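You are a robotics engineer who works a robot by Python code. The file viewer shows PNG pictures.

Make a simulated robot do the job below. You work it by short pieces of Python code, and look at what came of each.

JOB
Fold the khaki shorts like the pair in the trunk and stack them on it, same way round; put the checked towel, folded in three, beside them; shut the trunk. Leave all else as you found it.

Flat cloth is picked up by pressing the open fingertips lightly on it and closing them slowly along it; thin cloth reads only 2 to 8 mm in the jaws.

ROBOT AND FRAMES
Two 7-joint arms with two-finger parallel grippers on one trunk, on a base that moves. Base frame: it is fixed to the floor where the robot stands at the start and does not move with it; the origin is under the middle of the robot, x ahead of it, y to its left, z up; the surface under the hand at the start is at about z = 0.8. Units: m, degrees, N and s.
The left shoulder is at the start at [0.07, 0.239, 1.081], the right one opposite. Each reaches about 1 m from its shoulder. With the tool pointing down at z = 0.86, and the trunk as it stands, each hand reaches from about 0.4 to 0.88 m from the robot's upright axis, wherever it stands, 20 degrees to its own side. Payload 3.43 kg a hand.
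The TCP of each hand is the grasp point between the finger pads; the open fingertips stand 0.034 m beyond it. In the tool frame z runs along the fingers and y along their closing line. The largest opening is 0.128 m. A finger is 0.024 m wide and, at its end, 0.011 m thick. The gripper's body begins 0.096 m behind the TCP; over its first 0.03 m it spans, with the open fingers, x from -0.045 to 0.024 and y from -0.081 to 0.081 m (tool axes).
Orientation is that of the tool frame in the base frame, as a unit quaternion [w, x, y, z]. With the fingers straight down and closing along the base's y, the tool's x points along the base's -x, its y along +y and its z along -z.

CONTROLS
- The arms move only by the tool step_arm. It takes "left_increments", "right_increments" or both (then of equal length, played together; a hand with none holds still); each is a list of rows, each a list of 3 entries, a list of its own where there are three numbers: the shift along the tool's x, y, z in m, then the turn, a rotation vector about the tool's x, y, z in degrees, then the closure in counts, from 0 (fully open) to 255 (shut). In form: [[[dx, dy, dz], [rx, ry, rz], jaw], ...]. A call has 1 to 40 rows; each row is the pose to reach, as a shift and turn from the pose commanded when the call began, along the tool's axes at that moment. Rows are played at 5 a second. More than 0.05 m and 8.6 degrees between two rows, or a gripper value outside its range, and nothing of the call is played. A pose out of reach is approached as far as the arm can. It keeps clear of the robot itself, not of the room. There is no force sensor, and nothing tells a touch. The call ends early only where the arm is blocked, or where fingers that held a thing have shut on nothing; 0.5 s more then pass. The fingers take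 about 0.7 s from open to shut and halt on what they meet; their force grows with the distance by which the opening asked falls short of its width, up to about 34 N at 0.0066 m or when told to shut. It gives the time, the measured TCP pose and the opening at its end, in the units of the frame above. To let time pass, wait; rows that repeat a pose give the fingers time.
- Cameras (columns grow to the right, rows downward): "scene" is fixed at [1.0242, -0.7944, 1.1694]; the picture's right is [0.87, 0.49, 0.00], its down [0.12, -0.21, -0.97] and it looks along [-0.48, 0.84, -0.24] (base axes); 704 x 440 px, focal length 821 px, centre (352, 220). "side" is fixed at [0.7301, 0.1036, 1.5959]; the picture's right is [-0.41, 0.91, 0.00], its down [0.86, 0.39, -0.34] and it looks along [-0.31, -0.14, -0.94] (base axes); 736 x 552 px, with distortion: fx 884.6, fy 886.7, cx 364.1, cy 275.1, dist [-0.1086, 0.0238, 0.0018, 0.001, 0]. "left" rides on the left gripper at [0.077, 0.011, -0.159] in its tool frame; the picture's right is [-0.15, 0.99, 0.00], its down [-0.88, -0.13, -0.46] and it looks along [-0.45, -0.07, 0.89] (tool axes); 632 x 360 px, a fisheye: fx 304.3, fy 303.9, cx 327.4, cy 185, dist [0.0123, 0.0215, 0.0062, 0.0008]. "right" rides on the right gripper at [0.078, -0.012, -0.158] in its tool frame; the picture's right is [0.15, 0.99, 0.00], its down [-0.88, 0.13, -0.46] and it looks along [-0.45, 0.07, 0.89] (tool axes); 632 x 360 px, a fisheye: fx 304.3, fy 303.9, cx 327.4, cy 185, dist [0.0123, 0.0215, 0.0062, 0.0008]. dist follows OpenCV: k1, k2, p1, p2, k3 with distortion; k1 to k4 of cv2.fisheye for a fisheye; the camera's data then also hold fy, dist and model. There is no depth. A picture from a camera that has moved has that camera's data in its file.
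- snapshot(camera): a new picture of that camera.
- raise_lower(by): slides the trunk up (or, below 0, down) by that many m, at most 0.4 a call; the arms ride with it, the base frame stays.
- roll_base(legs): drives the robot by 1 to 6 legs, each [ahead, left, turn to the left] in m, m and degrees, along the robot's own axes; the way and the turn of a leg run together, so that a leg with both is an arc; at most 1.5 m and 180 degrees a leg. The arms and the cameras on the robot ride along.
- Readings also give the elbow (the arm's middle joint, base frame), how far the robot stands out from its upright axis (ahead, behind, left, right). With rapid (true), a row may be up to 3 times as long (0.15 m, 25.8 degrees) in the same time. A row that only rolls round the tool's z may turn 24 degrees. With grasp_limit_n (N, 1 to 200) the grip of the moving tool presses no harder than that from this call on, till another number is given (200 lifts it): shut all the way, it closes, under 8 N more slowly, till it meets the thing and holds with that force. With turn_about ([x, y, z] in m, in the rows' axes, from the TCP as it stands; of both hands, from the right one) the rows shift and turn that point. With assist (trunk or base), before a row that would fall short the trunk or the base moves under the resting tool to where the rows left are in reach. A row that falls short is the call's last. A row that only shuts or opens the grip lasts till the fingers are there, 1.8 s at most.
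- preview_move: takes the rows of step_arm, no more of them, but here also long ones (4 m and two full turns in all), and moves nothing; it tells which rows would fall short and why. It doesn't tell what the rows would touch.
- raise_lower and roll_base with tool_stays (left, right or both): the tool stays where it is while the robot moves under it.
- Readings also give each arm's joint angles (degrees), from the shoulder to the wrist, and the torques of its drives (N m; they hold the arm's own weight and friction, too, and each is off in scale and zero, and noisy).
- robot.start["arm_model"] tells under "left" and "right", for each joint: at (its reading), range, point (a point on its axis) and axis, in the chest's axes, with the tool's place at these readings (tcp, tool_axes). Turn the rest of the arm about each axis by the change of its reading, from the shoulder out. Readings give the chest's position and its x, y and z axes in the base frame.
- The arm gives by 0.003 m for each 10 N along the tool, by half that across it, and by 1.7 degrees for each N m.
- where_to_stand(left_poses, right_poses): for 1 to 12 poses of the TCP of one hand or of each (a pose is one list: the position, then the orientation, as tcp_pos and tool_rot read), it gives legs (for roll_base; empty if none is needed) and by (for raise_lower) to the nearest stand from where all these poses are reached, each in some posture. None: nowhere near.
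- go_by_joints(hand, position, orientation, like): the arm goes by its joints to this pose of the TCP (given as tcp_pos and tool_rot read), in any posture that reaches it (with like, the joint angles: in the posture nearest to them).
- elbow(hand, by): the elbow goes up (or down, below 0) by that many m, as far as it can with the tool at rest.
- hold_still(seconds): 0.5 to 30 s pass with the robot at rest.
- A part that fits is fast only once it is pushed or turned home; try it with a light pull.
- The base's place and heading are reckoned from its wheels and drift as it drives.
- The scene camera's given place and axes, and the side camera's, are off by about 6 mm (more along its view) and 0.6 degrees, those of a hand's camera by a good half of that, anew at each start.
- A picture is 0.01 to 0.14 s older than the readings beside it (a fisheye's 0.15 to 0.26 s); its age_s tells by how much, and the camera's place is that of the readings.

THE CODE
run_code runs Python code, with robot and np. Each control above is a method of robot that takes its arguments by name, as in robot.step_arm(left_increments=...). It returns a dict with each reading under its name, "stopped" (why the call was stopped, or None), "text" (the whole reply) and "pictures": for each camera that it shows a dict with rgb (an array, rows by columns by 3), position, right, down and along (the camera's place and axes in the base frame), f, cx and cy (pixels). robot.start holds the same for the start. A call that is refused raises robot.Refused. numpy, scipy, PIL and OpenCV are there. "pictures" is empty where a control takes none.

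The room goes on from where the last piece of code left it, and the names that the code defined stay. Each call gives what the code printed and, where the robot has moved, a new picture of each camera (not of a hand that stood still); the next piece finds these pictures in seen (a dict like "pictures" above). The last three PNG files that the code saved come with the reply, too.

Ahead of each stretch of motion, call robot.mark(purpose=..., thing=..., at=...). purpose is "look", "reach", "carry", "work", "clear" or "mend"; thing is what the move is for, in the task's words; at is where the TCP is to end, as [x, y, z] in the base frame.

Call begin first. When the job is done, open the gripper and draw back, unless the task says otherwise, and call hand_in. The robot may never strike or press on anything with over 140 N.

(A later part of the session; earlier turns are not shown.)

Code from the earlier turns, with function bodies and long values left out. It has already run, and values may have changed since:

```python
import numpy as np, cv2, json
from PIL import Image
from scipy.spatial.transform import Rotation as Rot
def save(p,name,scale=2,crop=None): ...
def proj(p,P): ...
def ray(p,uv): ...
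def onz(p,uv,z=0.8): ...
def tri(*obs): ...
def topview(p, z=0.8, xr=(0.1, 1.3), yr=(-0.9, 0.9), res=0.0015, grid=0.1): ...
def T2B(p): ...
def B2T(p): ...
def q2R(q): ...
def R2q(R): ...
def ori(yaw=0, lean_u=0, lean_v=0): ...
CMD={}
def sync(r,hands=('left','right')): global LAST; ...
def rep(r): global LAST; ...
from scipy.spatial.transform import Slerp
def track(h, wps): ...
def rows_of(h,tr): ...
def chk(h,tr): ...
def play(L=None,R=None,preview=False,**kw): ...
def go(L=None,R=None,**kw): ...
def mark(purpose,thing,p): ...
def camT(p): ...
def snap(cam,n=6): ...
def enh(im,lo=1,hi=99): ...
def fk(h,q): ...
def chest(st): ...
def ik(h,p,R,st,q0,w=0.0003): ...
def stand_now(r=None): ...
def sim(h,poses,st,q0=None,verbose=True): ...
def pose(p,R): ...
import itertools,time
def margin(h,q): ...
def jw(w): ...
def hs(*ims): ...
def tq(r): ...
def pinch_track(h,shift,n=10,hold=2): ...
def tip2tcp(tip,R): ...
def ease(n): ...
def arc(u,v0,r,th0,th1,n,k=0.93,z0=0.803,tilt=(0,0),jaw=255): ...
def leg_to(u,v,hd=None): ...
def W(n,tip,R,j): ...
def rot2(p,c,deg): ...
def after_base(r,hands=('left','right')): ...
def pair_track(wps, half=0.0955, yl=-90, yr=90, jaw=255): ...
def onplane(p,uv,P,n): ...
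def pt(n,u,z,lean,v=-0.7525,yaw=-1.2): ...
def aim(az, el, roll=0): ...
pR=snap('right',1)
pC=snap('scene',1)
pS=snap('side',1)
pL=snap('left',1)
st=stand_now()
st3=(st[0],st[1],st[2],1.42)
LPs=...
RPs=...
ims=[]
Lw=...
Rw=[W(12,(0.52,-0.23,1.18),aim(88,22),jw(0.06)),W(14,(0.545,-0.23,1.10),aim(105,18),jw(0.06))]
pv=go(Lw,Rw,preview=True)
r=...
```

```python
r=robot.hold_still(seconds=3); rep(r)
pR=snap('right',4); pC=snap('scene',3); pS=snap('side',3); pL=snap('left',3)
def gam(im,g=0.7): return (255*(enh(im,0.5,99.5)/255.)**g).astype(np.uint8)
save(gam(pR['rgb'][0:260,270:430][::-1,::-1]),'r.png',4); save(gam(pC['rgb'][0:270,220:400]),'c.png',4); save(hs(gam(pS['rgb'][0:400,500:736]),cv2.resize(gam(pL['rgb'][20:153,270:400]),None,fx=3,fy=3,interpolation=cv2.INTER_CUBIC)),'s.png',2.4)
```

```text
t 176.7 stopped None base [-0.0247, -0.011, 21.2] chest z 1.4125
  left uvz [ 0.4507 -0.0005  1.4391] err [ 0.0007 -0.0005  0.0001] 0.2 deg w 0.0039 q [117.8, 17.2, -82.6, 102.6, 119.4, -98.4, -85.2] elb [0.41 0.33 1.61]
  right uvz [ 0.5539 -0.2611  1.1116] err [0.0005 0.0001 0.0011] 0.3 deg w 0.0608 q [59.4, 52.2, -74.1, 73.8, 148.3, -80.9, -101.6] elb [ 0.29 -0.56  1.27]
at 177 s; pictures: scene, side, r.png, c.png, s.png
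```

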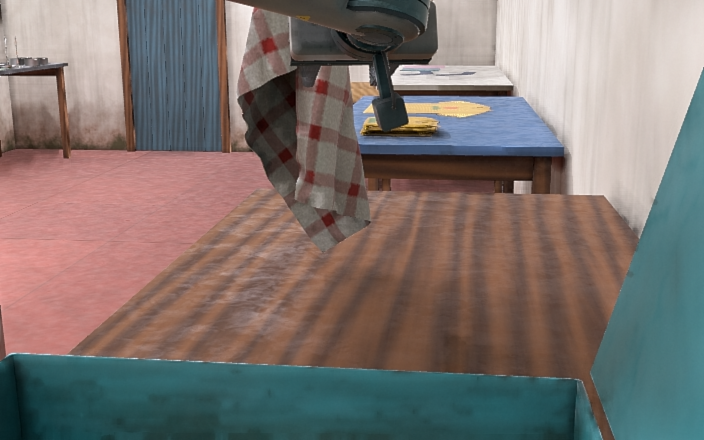

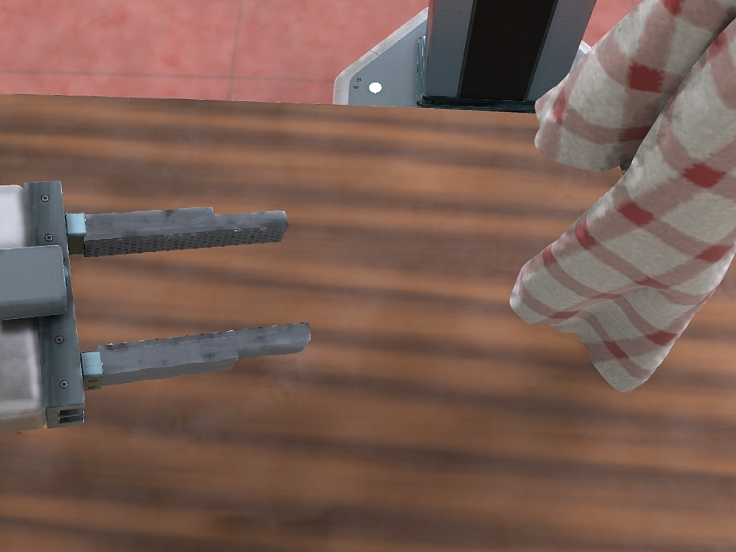

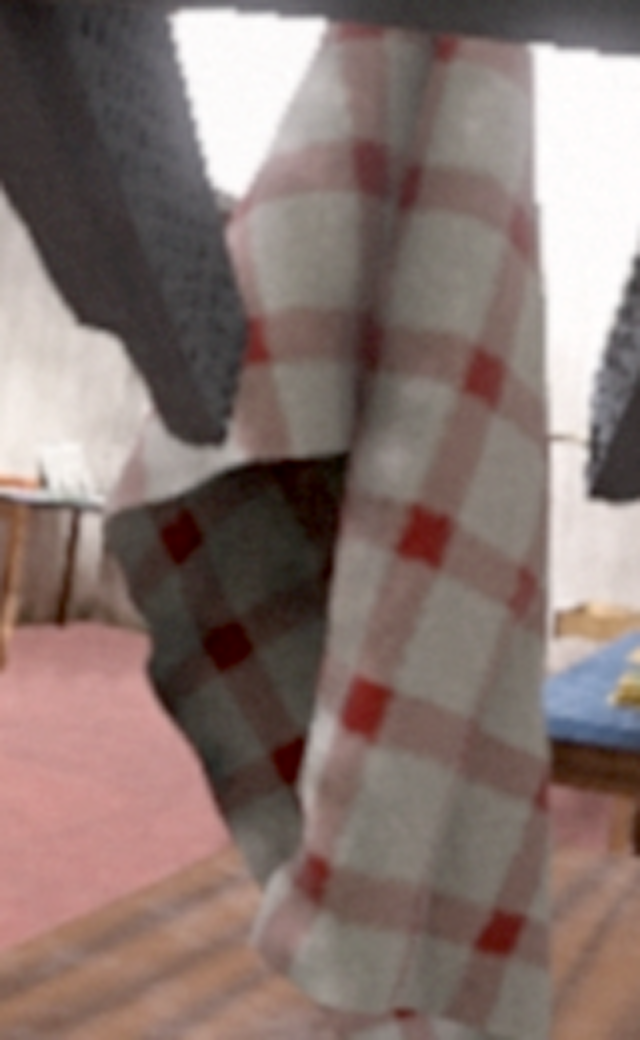

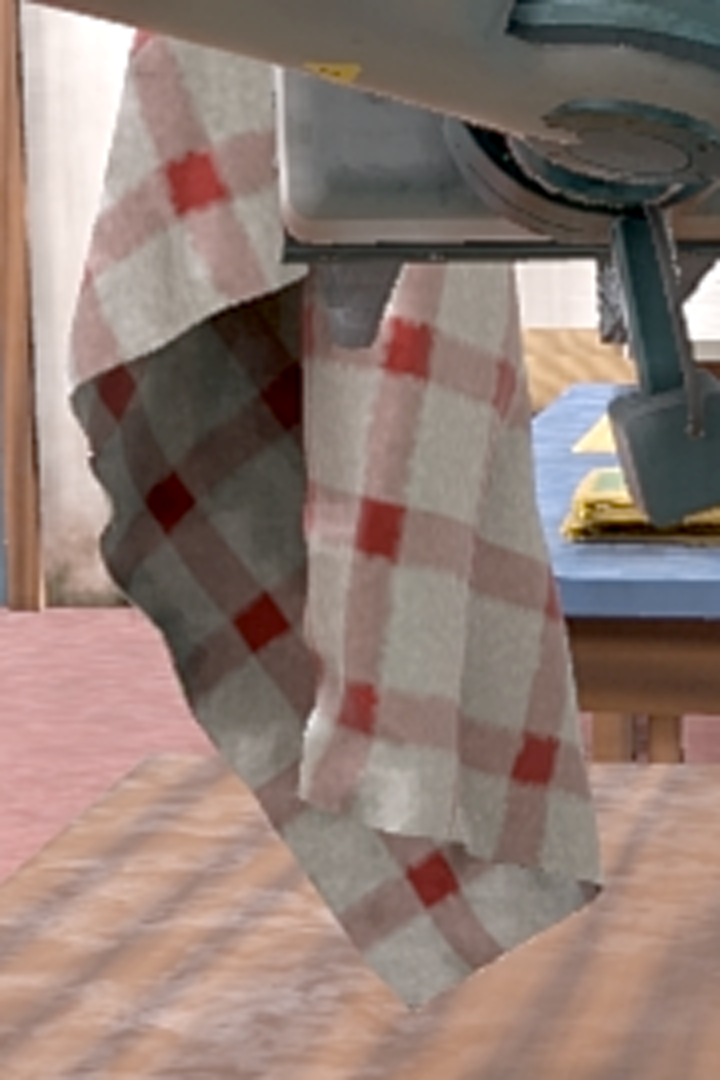

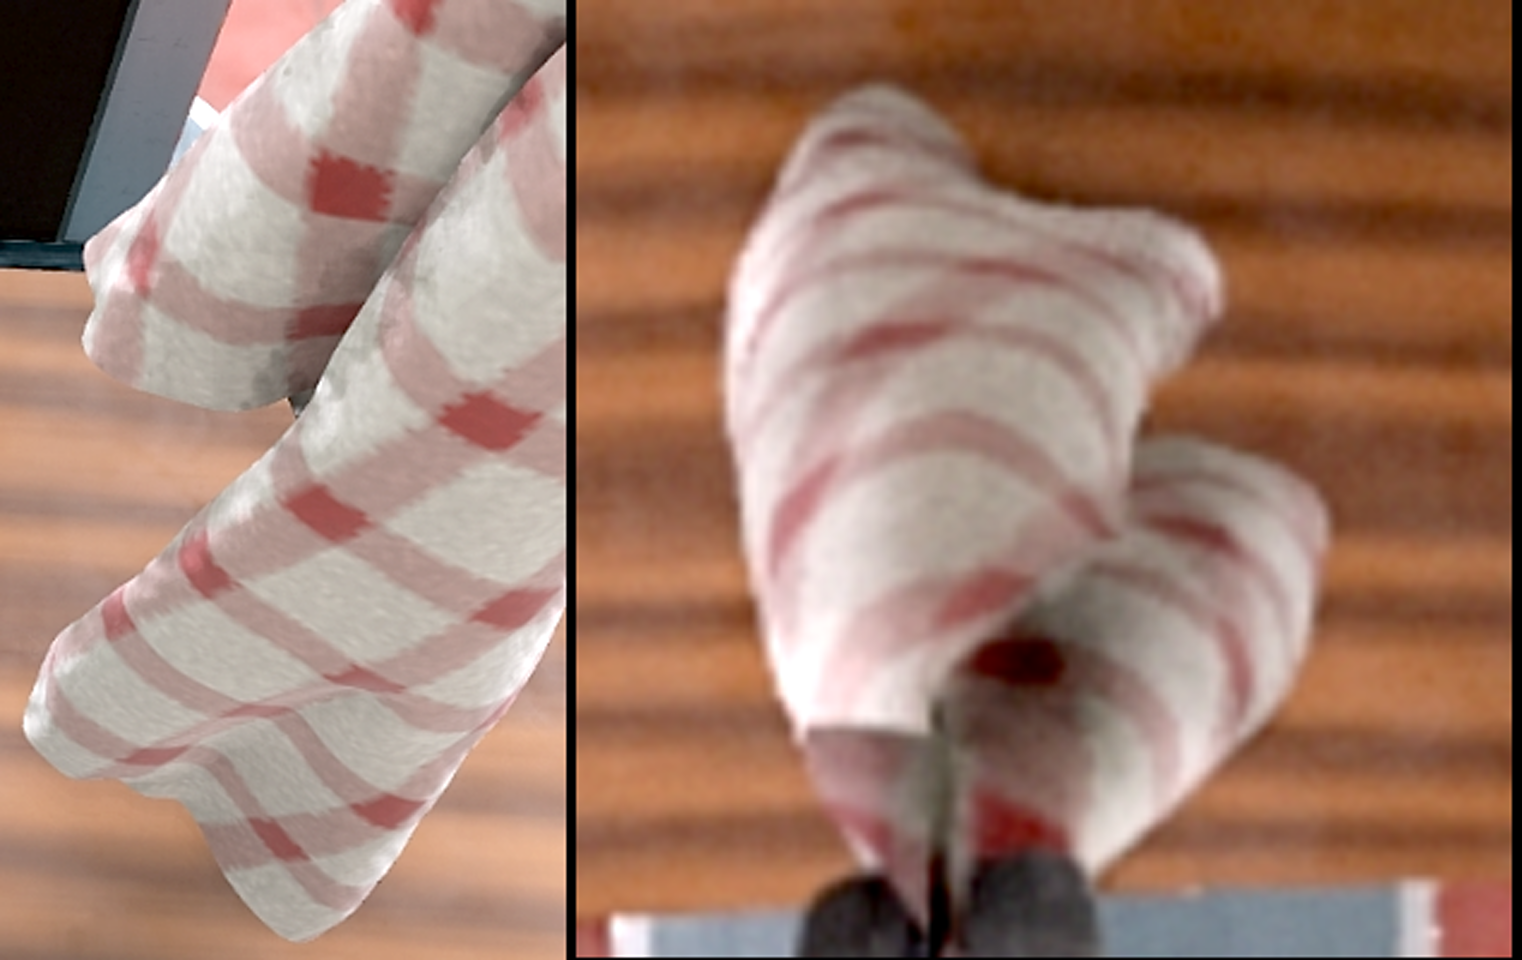

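```python
print('R',tri((pC,(324,252)),(pR,(330,0))),onplane(pC,(324,252),(0,0.02,0),(0,1,0)))
st=stand_now()
Lw=[W(22,(0.47,0.0,1.49),aim(-92,85),255)]
Rw=[W(20,(0.47,-0.17,0.95),aim(88,22),jw(0.07))]
sim('left',[(Lw[0][1],Lw[0][2])],st); sim('right',[(t[0],t[1]) for t in track('right',Rw)[4::5]]+[(tip2tcp((0.47,0.03,0.93),aim(88,22)),aim(88,22))],st)
pv=go(Lw,Rw,preview=True)
if 'every row' in pv['text']:
    mark('reach','checked towel, lowest corner',Rw[-1][1])
    r=go(Lw,Rw); r=robot.hold_still(seconds=3)
    pR=snap('right',3); pC=snap('scene',2); pS=snap('side',2); pL=snap('left',2)
    save(gam(pR['rgb'][0:260,220:430][::-1,::-1]),'r.png',4); save(gam(pC['rgb'][0:300,220:420]),'c.png',3)
```

```text
R (array([0.43  , 0.2517, 0.7582]), [0.0064, 0.0064]) [0.4637 0.02   0.83  ]
left [0.47  0.003 1.524] err 0.000 [133.  18. -97.  91. 133. -92. -18.] elb [0.35 0.33 1.7 ] wr [0.47 0.02 1.76]
right [ 0.536 -0.249  1.08 ] err 0.000 [  55.   53.  -75.   78.  148.  -73. -102.] elb [ 0.28 -0.57  1.26] wr [ 0.58 -0.47  1.16]
right [ 0.511 -0.231  1.037] err 0.000 [  50.   55.  -75.   85.  147.  -62. -103.] elb [ 0.25 -0.58  1.25] wr [ 0.54 -0.45  1.12]
right [ 0.486 -0.214  0.993] err 0.000 [  44.   56.  -76.   90.  146.  -52. -105.] elb [ 0.23 -0.58  1.23] wr [ 0.49 -0.43  1.08]
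right [ 0.469 -0.202  0.963] err 0.000 [  40.   56.  -76.   92.  145.  -45. -106.] elb [ 0.22 -0.58  1.22] wr [ 0.46 -0.42  1.05]
right [ 0.469 -0.002  0.943] err 0.000 [ 48.  38. -90.  95. 137. -22. -93.] elb [ 0.31 -0.48  1.17] wr [ 0.46 -0.22  1.03]
{'left': (np.float64(0.005), np.float64(4.7)), 'right': (np.float64(0.0113), np.float64(1.1))} 22
every row is in reach
t 181.7 stopped None base [-0.0247, -0.011, 21.2] chest z 1.412
  left uvz [0.47   0.0025 1.5243] err [-0.0001 -0.0005  0.0004] 0.3 deg w 0.0035 q [132.9, 17.8, -94.7, 91.1, 132.1, -93.0, -17.0] elb [0.35 0.34 1.7 ]
  right uvz [ 0.4697 -0.2011  0.9642] err [0.0008 0.0004 0.0015] 0.2 deg w 0.0698 q [39.1, 56.9, -74.5, 93.2, 143.9, -44.7, -104.9] elb [ 0.21 -0.58  1.22]
at 185 s; pictures: scene, right, left, side, r.png, c.png
```

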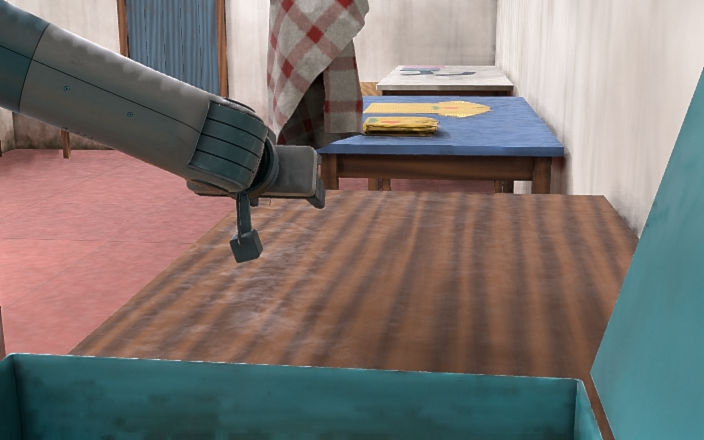

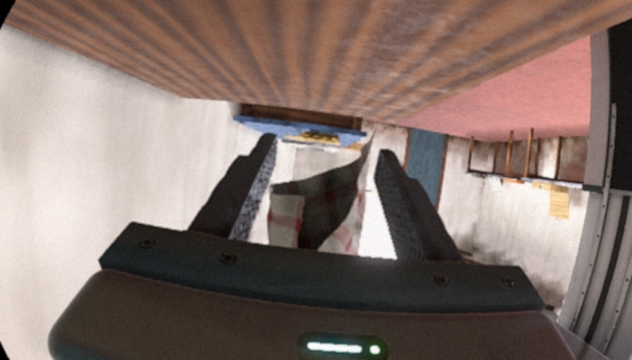

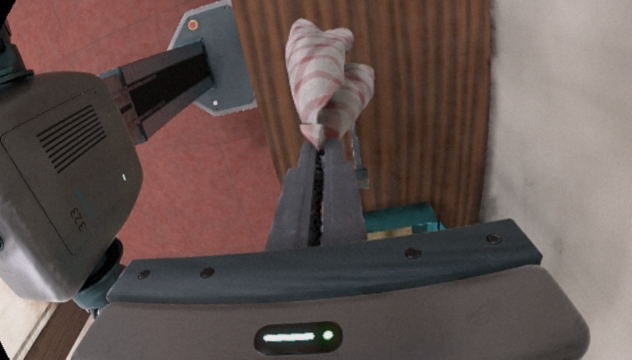

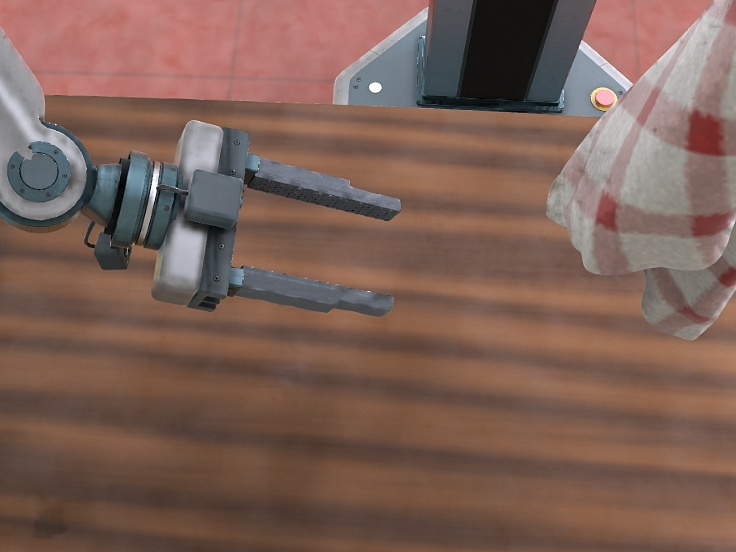

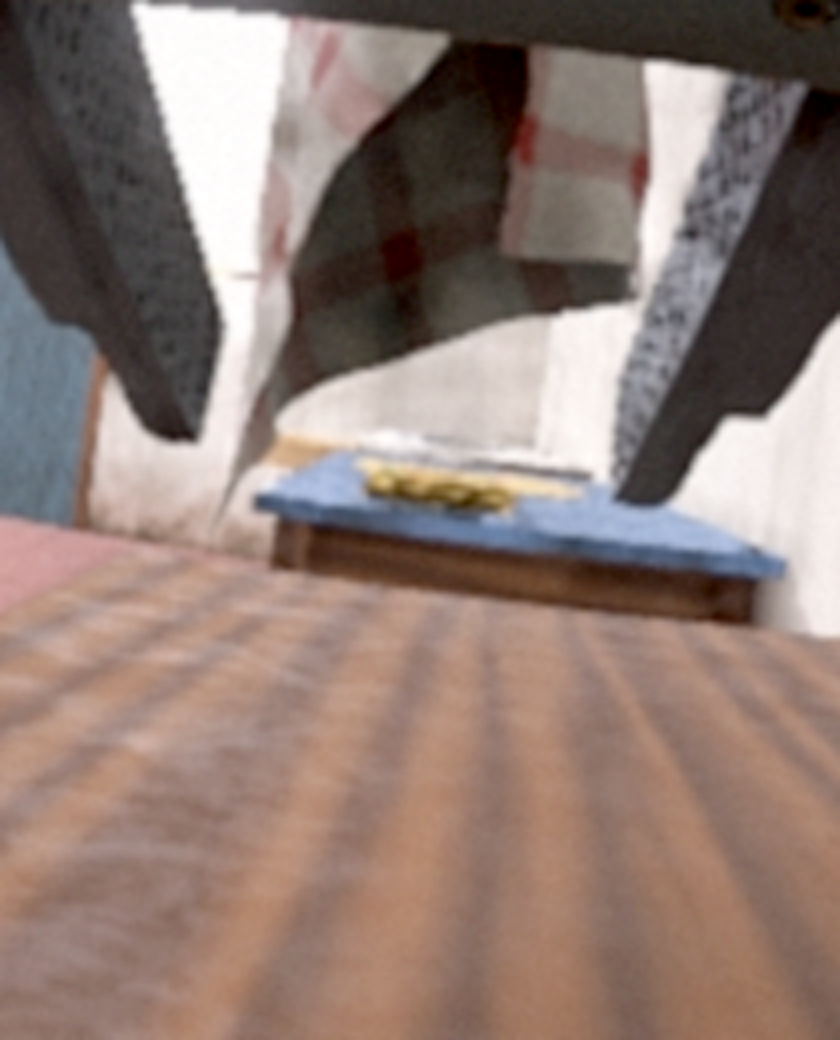

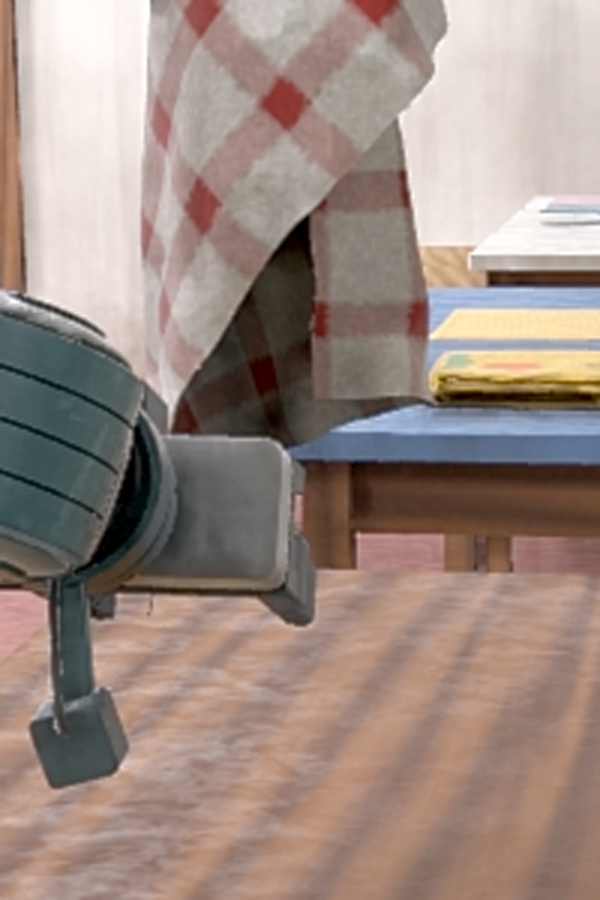

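```python
pR=snap('right',3); pC=snap('scene',2); pS=snap('side',2)
Rt,e=tri((pR,(376,127.5)),(pS,(547,214))); print(Rt,e,tri((pR,(376,127.5)),(pC,(270,205)),(pS,(547,214))))
print('tips in side',proj(pS,[tip for tip in (CMD['right'][0]+0.034*CMD['right'][1][:,2]+s*0.04*CMD['right'][1][:,1] for s in (-1,1))]))
save(gam(pS['rgb'][120:300,500:680]),'s.png',5); save(gam(pR['rgb'][110:230,320:410][::-1,::-1]),'r.png',8)
```

```text
[ 0.4132 -0.0315  0.9094] [0.0048, 0.0048] (array([ 0.4077, -0.0322,  0.9093]), [0.0101, 0.0103, 0.0006])
tips in side [[378.9495 307.1702]
 [386.276  211.57  ]]
at 185 s; pictures: s.png, r.png
```

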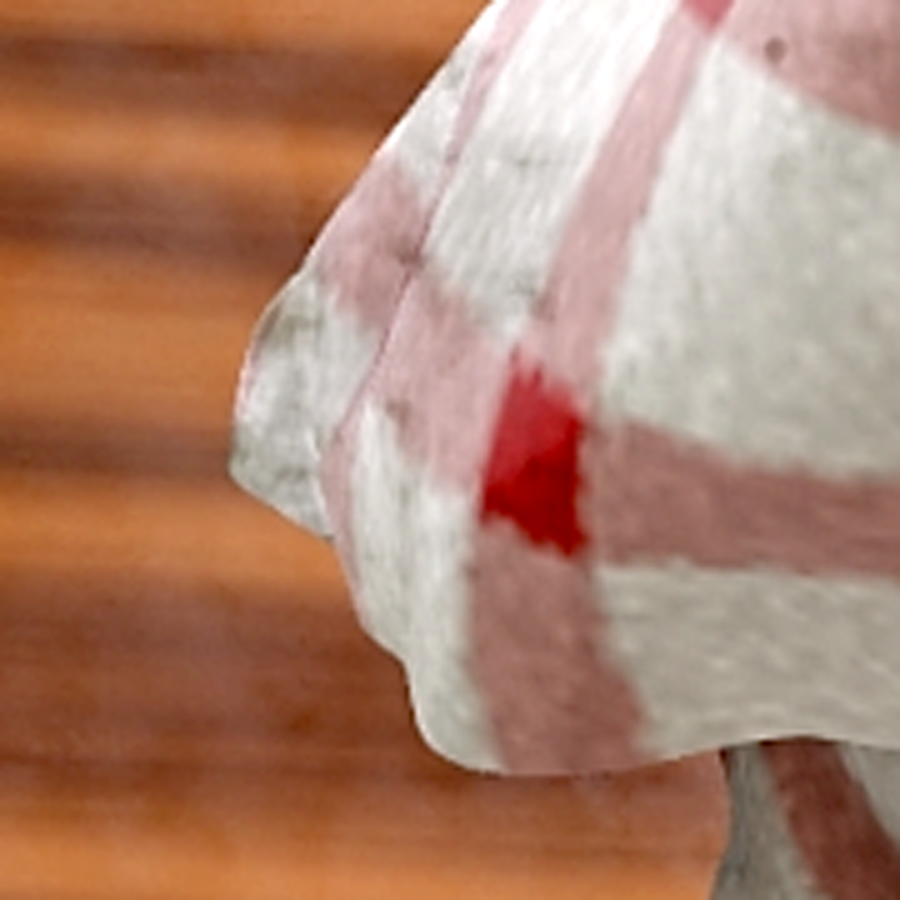

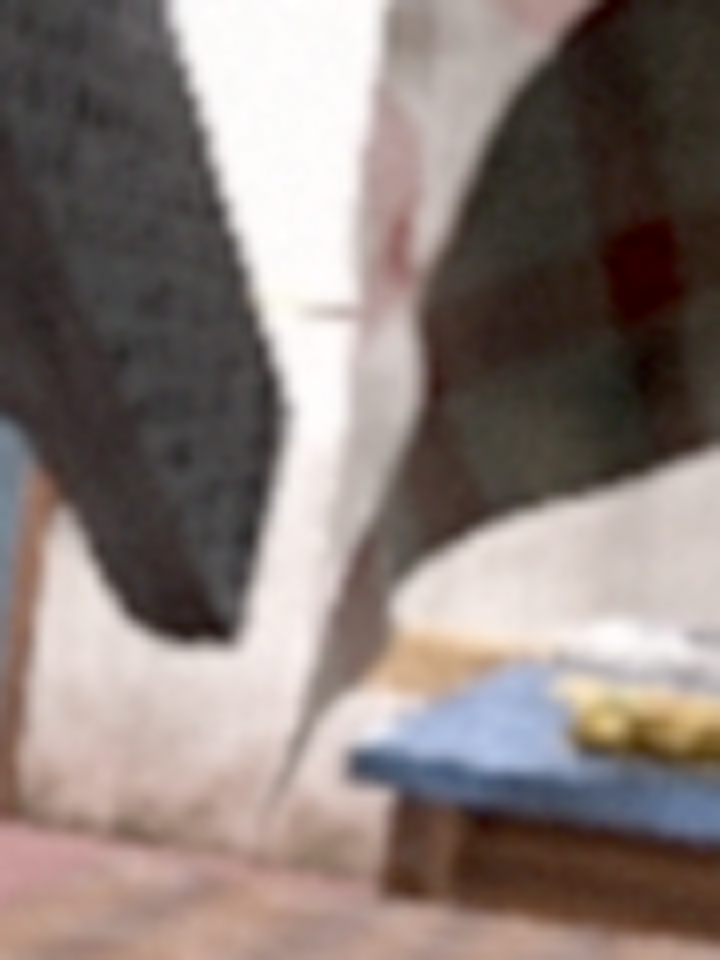

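```python
RG=aim(85,30)
Rw=[W(6,(0.42,-0.10,0.945),aim(86,28),jw(0.06)),W(5,(0.421,-0.016,0.931),RG,jw(0.055))]
sim('right',[(w[1],w[2]) for w in Rw],stand_now())
pv=go(R=Rw,preview=True)
if 'every row' in pv['text']:
    mark('reach','checked towel, lowest corner',Rw[-1][1])
    r=go(R=Rw)
    pR=snap('right',3); pC=snap('scene',2); pS=snap('side',2)
    save(gam(pR['rgb'][60:260,230:430][::-1,::-1]),'r.png',4); save(gam(pS['rgb'][100:320,440:680]),'s.png',4)
```

```text
right [ 0.418 -0.13   0.961] err 0.000 [ 46.  56. -89. 108. 129. -24. -88.] elb [ 0.23 -0.58  1.23] wr [ 0.4  -0.34  1.07]
right [ 0.418 -0.045  0.948] err 0.000 [  61.   45. -111.  110.  128.   -6.  -79.] elb [ 0.32 -0.52  1.25] wr [ 0.4  -0.25  1.07]
{'right': (np.float64(0.0192), np.float64(1.1))} 11
every row is in reach
t 187.5 stopped None base [-0.0247, -0.011, 21.2] chest z 1.4117
  left uvz [0.4712 0.0036 1.524 ] err [0.0011 0.0007 0.0001] 0.3 deg w 0.0035 q [132.9, 17.7, -94.7, 91.0, 132.1, -93.0, -17.0] elb [0.35 0.34 1.7 ]
  right uvz [ 0.4192 -0.0451  0.9491] err [0.0008 0.0002 0.0011] 0.3 deg w 0.0566 q [58.6, 46.0, -107.5, 110.7, 113.6, -7.6, -66.0] elb [ 0.31 -0.53  1.24]
at 189 s; pictures: scene, right, side, r.png, s.png
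```

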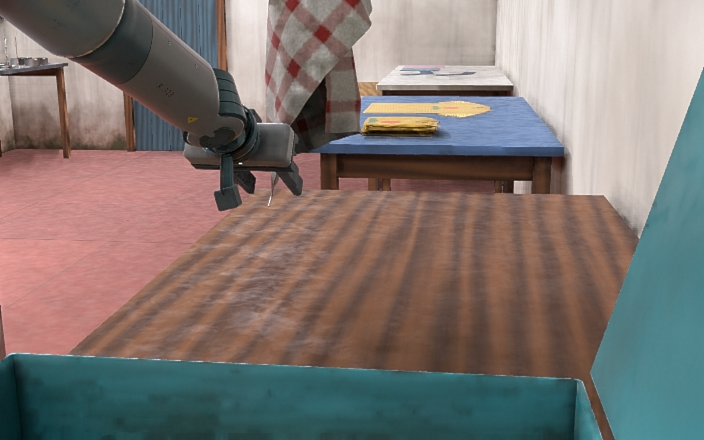

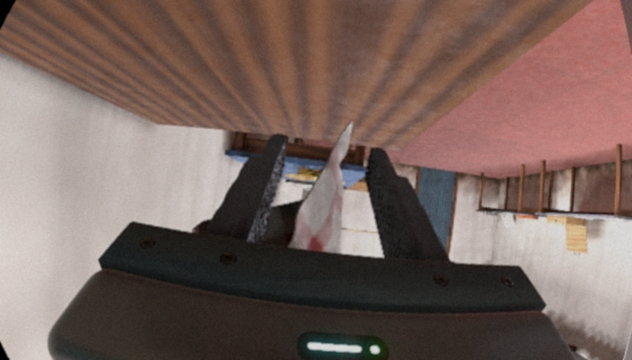

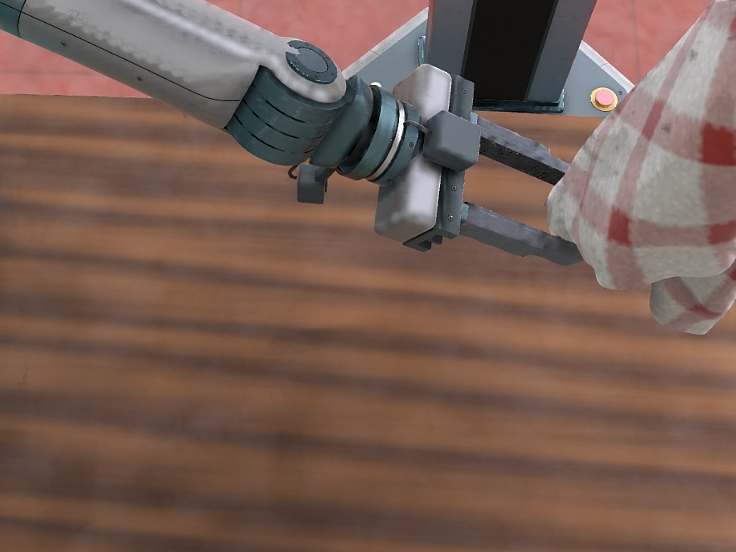

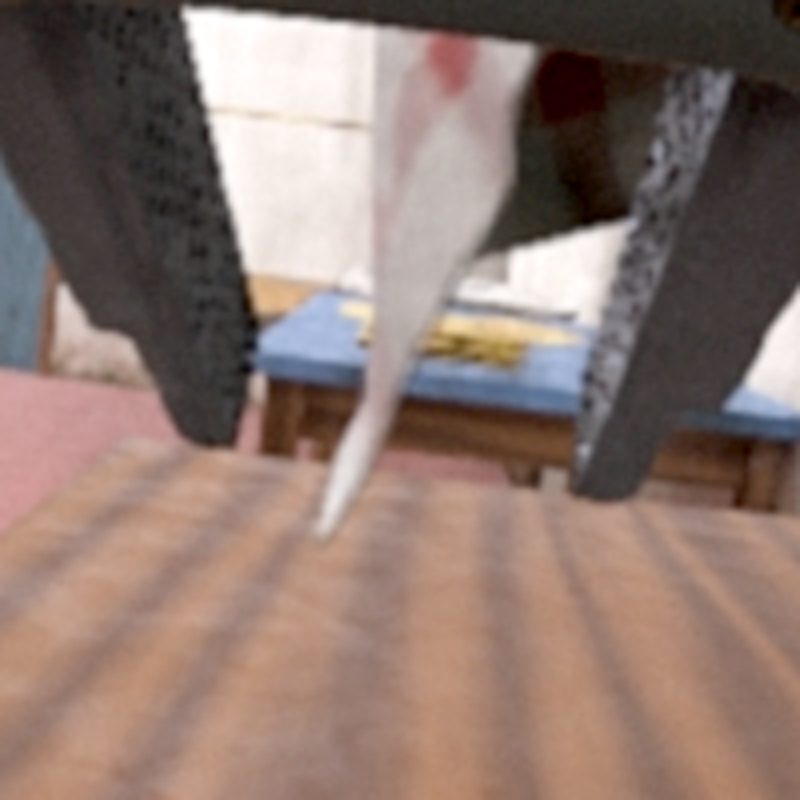

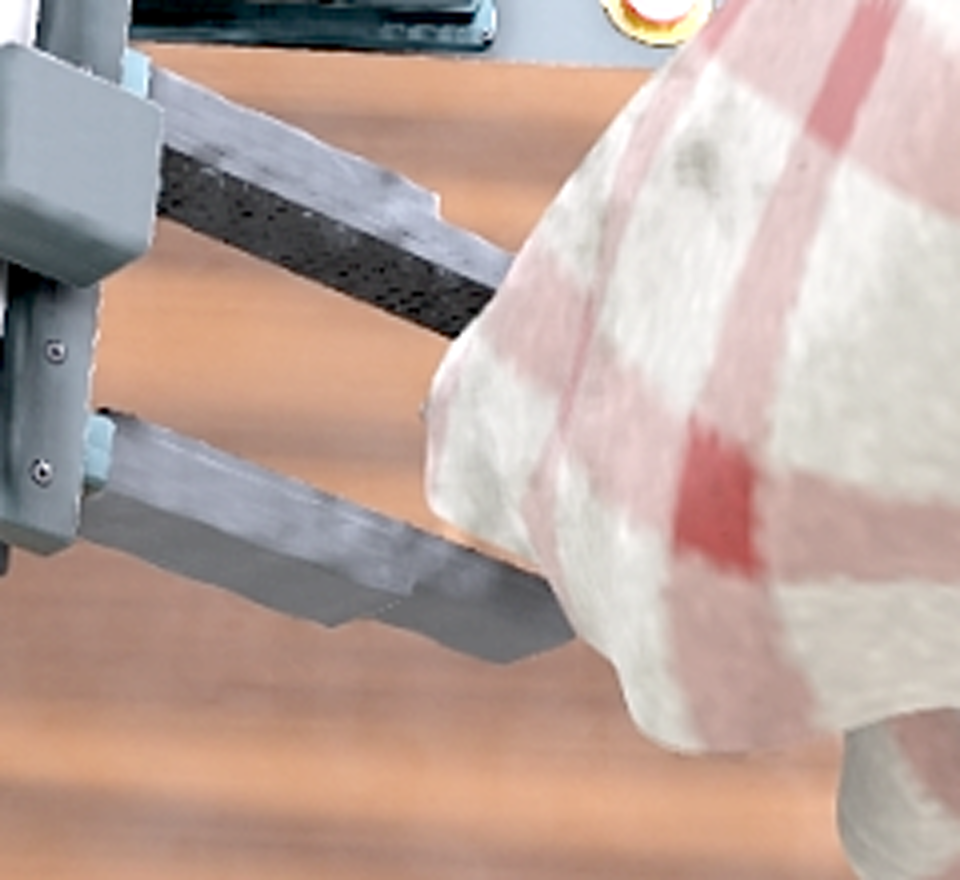

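```python
mark('work','checked towel, grip the lowest corner',tip2tcp((0.421,-0.016,0.94),RG))
r=go(R=[W(3,(0.421,-0.016,0.94),RG,jw(0.02)),W(3,(0.421,-0.016,0.94),RG,255),W(2,(0.421,-0.016,0.94),RG,255)])
pa=snap('right',1)
def tipof(h): return CMD[h][0]+0.034*CMD[h][1][:,2]
def stretch(c1,d1,RL1,RR1,n,half1):
    a0,b0=tipof('left'),tipof('right'); c0=(a0+b0)/2; h0=np.linalg.norm(a0-b0)/2; d0=(a0-b0)/(2*h0)
    d1=np.array(d1,float)/np.linalg.norm(d1); ax=np.cross(d0,d1); ang=np.arctan2(np.linalg.norm(ax),d0@d1); ax/=np.linalg.norm(ax)
    sl=Slerp([0,1],Rot.from_matrix([CMD['left'][1],RL1])); sr=Slerp([0,1],Rot.from_matrix([CMD['right'][1],RR1]))
    L=[];R=[]
    for s in ease(n):
        s=min(s,1); d=Rot.from_rotvec(ax*ang*s).apply(d0); c=c0+(np.array(c1)-c0)*s; hh=h0+(half1-h0)*s-0.015*np.sin(np.pi*s)
        RL,RR=sl(s).as_matrix(),sr(s).as_matrix()
        L.append((tip2tcp(c+hh*d,RL),RL,255)); R.append((tip2tcp(c-hh*d,RR),RR,255))
    return L,R
La,Ra=stretch((0.66,-0.05,1.28),(0,1,0),aim(-88,70),aim(88,62),26,0.272)
st=stand_now(); sim('left',[(t[0],t[1]) for t in La[4::7]],st); sim('right',[(t[0],t[1]) for t in Ra[4::7]],st)
pv=play(La,Ra,preview=True)
save(gam(pa['rgb'][60:260,230:430][::-1,::-1]),'r.png',3)
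```

```text
t 191.9 stopped None base [-0.0247, -0.011, 21.2] chest z 1.4117
  left uvz [0.4707 0.0029 1.5242] err [ 0.0006 -0.0001  0.0003] 0.3 deg w 0.0035 q [132.9, 17.7, -94.7, 91.0, 132.1, -93.0, -17.0] elb [0.35 0.34 1.7 ]
  right uvz [ 0.4195 -0.0456  0.9575] err [ 0.001  -0.0003  0.0005] 0.3 deg w 0.0016 q [60.4, 46.2, -108.8, 111.7, 113.0, -7.1, -64.0] elb [ 0.31 -0.53  1.25]
left [0.5   0.057 1.518] err 0.000 [130.  25. -96.  91. 130. -94. -23.] elb [0.36 0.38 1.67] wr [0.5  0.09 1.75]
left [0.56  0.152 1.471] err 0.000 [124.  35. -98.  90. 125. -92. -33.] elb [0.35 0.46 1.62] wr [0.56 0.2  1.7 ]
left [0.62  0.217 1.387] err 0.000 [ 115.   42. -100.   86.  120.  -86.  -44.] elb [0.36 0.49 1.55] wr [0.62 0.28 1.61]
left [0.66  0.234 1.312] err 0.000 [ 108.   42. -101.   81.  118.  -80.  -51.] elb [0.37 0.5  1.51] wr [0.66 0.31 1.53]
right [ 0.451 -0.109  0.984] err 0.000 [  64.   52. -106.  111.  117.  -18.  -66.] elb [ 0.3  -0.56  1.28] wr [ 0.44 -0.3   1.12]
right [ 0.524 -0.223  1.075] err 0.000 [  79.   60. -102.  105.  122.  -41.  -66.] elb [ 0.27 -0.6   1.36] wr [ 0.51 -0.39  1.24]
right [ 0.603 -0.308  1.205] err 0.000 [  95.   58. -100.   90.  124.  -66.  -64.] elb [ 0.29 -0.59  1.43] wr [ 0.6  -0.44  1.4 ]
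right [ 0.659 -0.338  1.31 ] err 0.000 [ 105.   49. -100.   73.  124.  -83.  -66.] elb [ 0.33 -0.55  1.49] wr [ 0.66 -0.45  1.52]
{'left': (np.float64(0.0183), np.float64(0.7)), 'right': (np.float64(0.0257), np.float64(1.5))} 26
every row is in reach
at 192 s; pictures: scene, right, side, r.png
```

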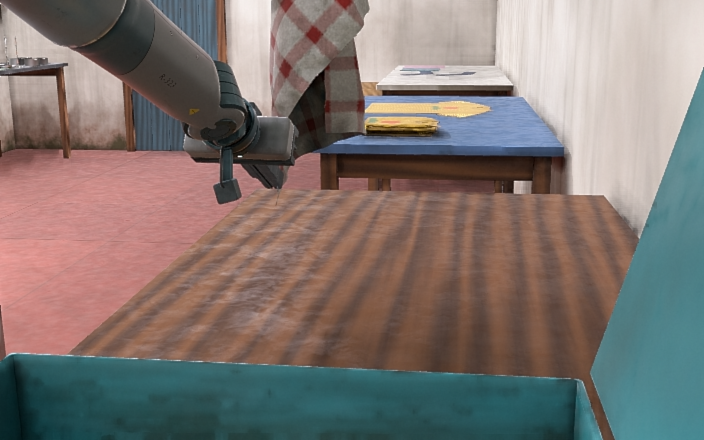

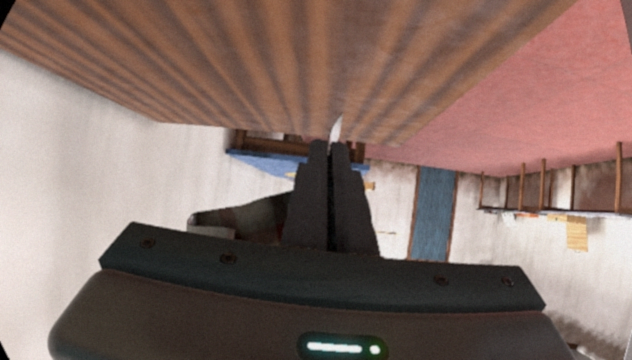

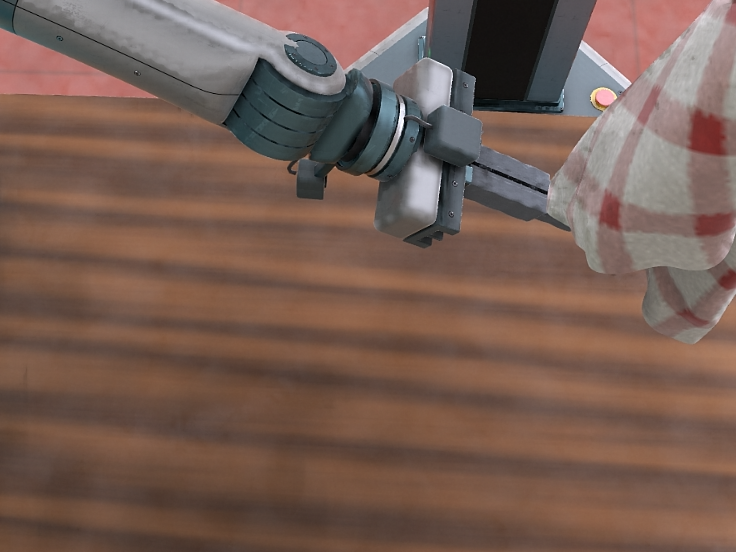

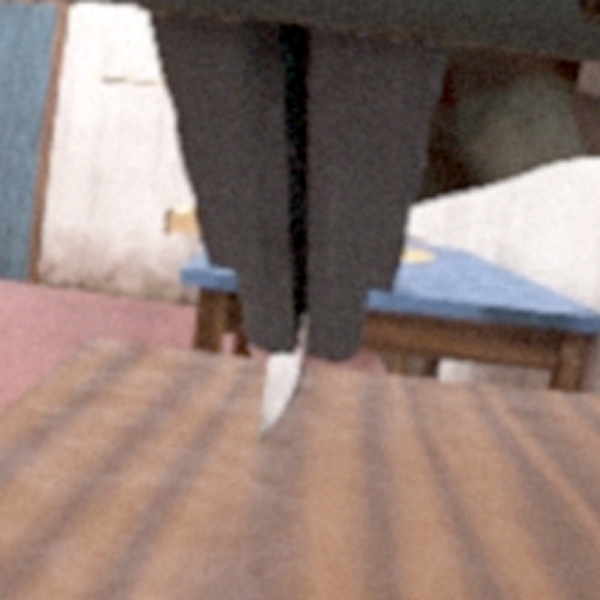

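```python
mark('work','checked towel, spread along the diagonal',Ra[-1][0])
r=play(La,Ra)
pR=snap('right',1); pC=snap('scene',1); pS=snap('side',1); pL=snap('left',1)
save(gam(pR['rgb'][0:260,180:480][::-1,::-1]),'r.png',3); save(gam(pL['rgb'][0:260,180:480][::-1,::-1]),'l.png',3)
```

```text
t 198.5 stopped None base [-0.0247, -0.011, 21.2] chest z 1.4123
  left uvz [0.6593 0.2345 1.3125] err [-0.0003  0.0009  0.0006] 0.3 deg w 0.0039 q [107.9, 42.4, -100.6, 82.2, 117.5, -80.1, -49.5] elb [0.37 0.5  1.51]
  right uvz [ 0.6597 -0.337   1.3113] err [0.0003 0.0009 0.0013] 0.2 deg w 0.0016 q [105.6, 50.5, -99.4, 74.7, 124.0, -82.6, -65.1] elb [ 0.33 -0.55  1.49]
at 199 s; pictures: scene, right, left, side, r.png, l.png
```

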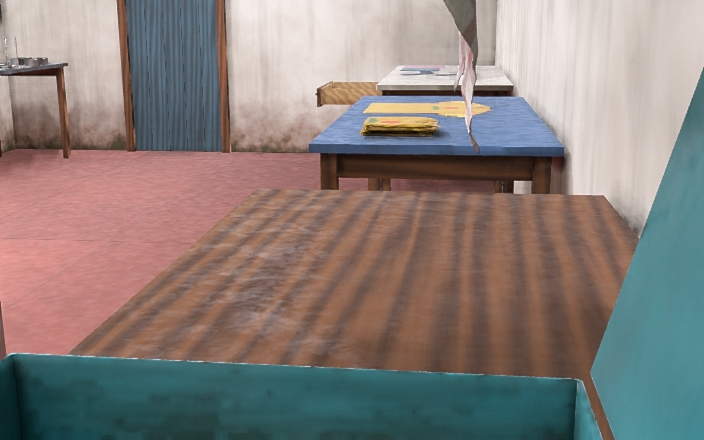

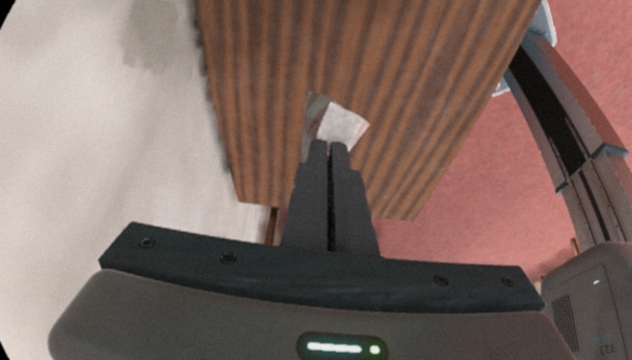

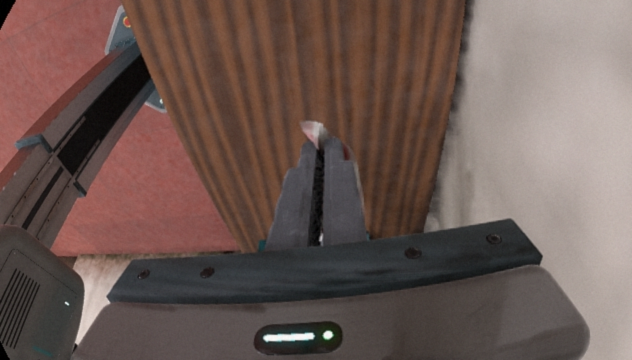

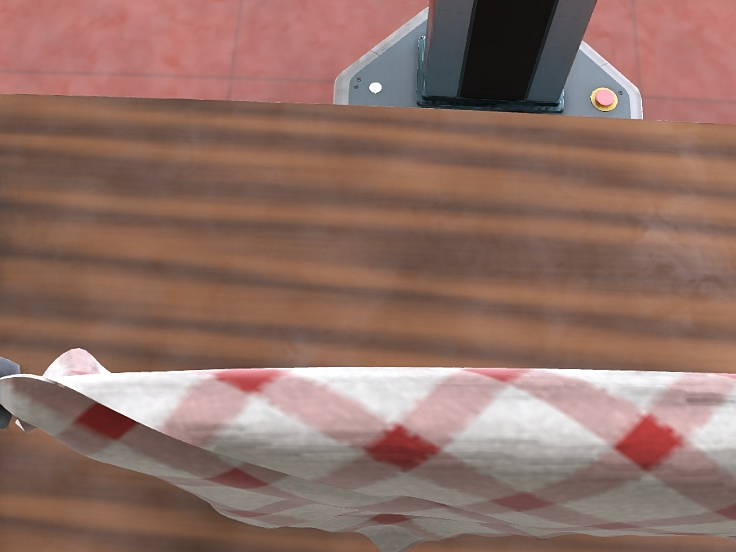

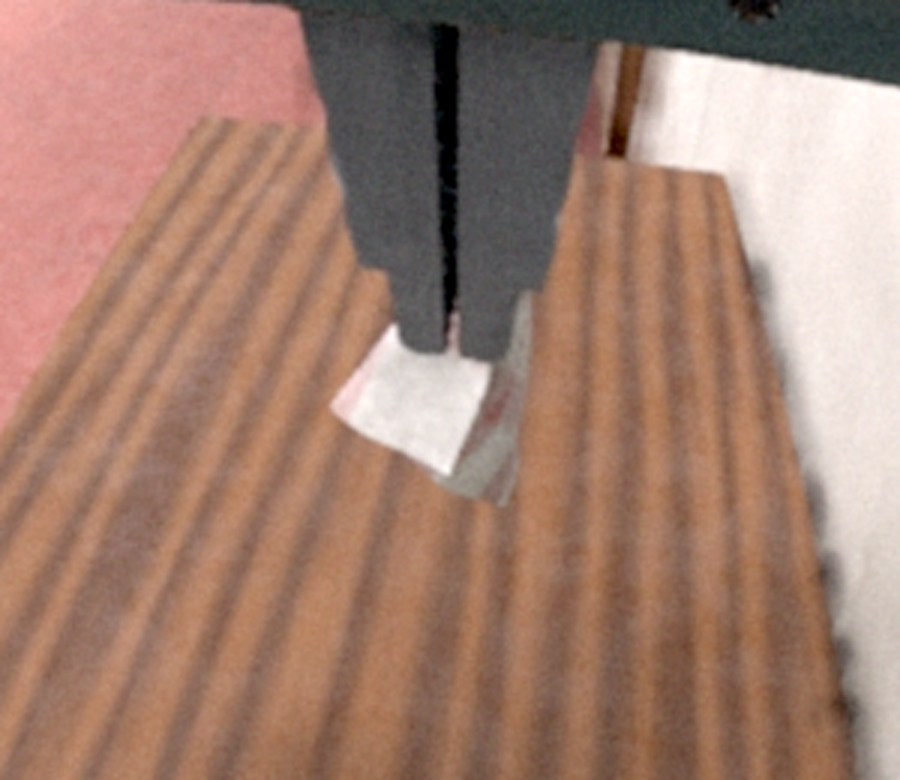

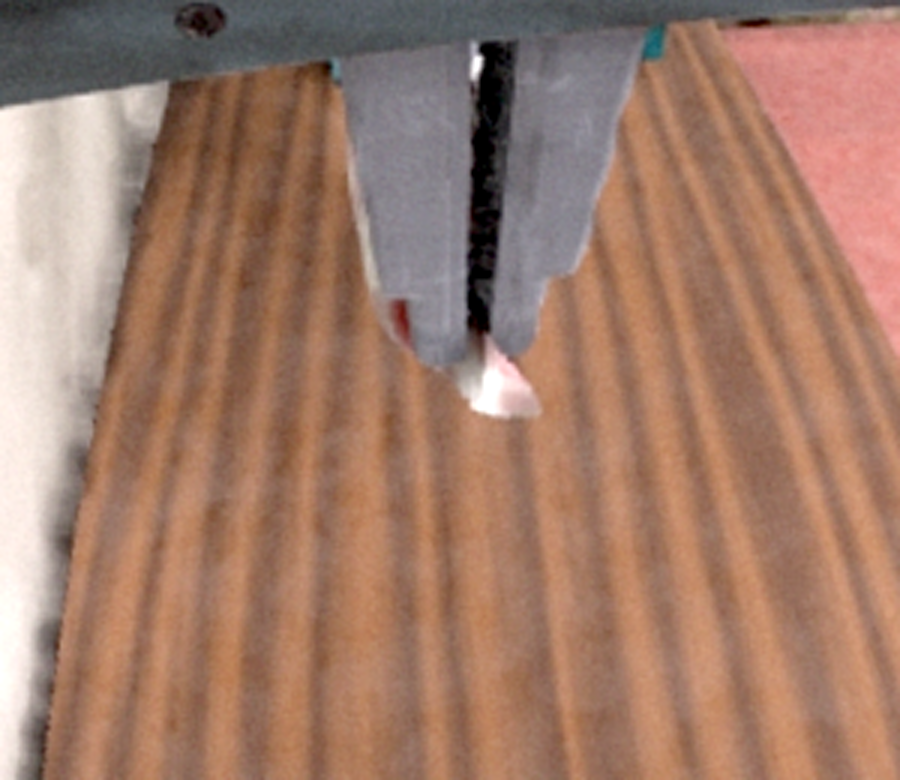

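```python
mark('work','checked towel, lay it out',(0.41,-0.32,0.85))
r=robot.raise_lower(by=-0.16); after_base(r)
RL,RR=aim(-88,72),aim(88,66)
path=[(4,0.685,1.095),(3,0.665,1.06),(4,0.59,0.995),(4,0.50,0.915),(5,0.41,0.828)]
Lw=[W(n,(u,0.222,z),RL,255) for n,u,z in path]; Rw=[W(n,(u,-0.322,z),RR,255) for n,u,z in path]
pv=go(Lw,Rw,preview=True)
if 'every row' in pv['text']:
    r=go(Lw,Rw)
    pR=snap('right',2); pC=snap('scene',1); pS=snap('side',1); pL=snap('left',2)
    Image.fromarray(hs(*[topview(p,0.803,(0.3,0.8),(-0.45,0.35),0.001,0.05) for p in (pS,pC)])).save('s.png')
```

```text
t 201.8 stopped None base [-0.0247, -0.011, 21.2] chest z 1.2521
  left uvz [0.6589 0.235  1.153 ] err [0. 0. 0.] 0.0 deg w 0.0039 q [108.0, 42.4, -100.7, 82.1, 117.7, -80.1, -49.7] elb [0.37 0.5  1.35]
  right uvz [ 0.6592 -0.3369  1.1524] err [0. 0. 0.] 0.0 deg w 0.0016 q [106.0, 50.4, -99.9, 74.6, 124.3, -82.5, -65.3] elb [ 0.33 -0.55  1.33]
{'left': (np.float64(0.0312), np.float64(0.5)), 'right': (np.float64(0.0312), np.float64(1.0))} 20
every row is in reach
t 207.1 stopped None base [-0.0247, -0.011, 21.2] chest z 1.2516
  left uvz [0.4099 0.2306 0.8594] err [ 0.0003 -0.0019 -0.0009] 0.2 deg w 0.0039 q [86.8, 59.2, -117.5, 128.2, 74.1, -50.4, -16.7] elb [0.29 0.59 1.22]
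  right uvz [ 0.4084 -0.3369  0.8591] err [-0.0011 -0.0011  0.    ] 0.1 deg w 0.0016 q [85.8, 73.9, -115.9, 120.5, 92.0, -47.4, -48.5] elb [ 0.19 -0.64  1.23]
at 207 s; pictures: scene, right, left, side, s.png
```

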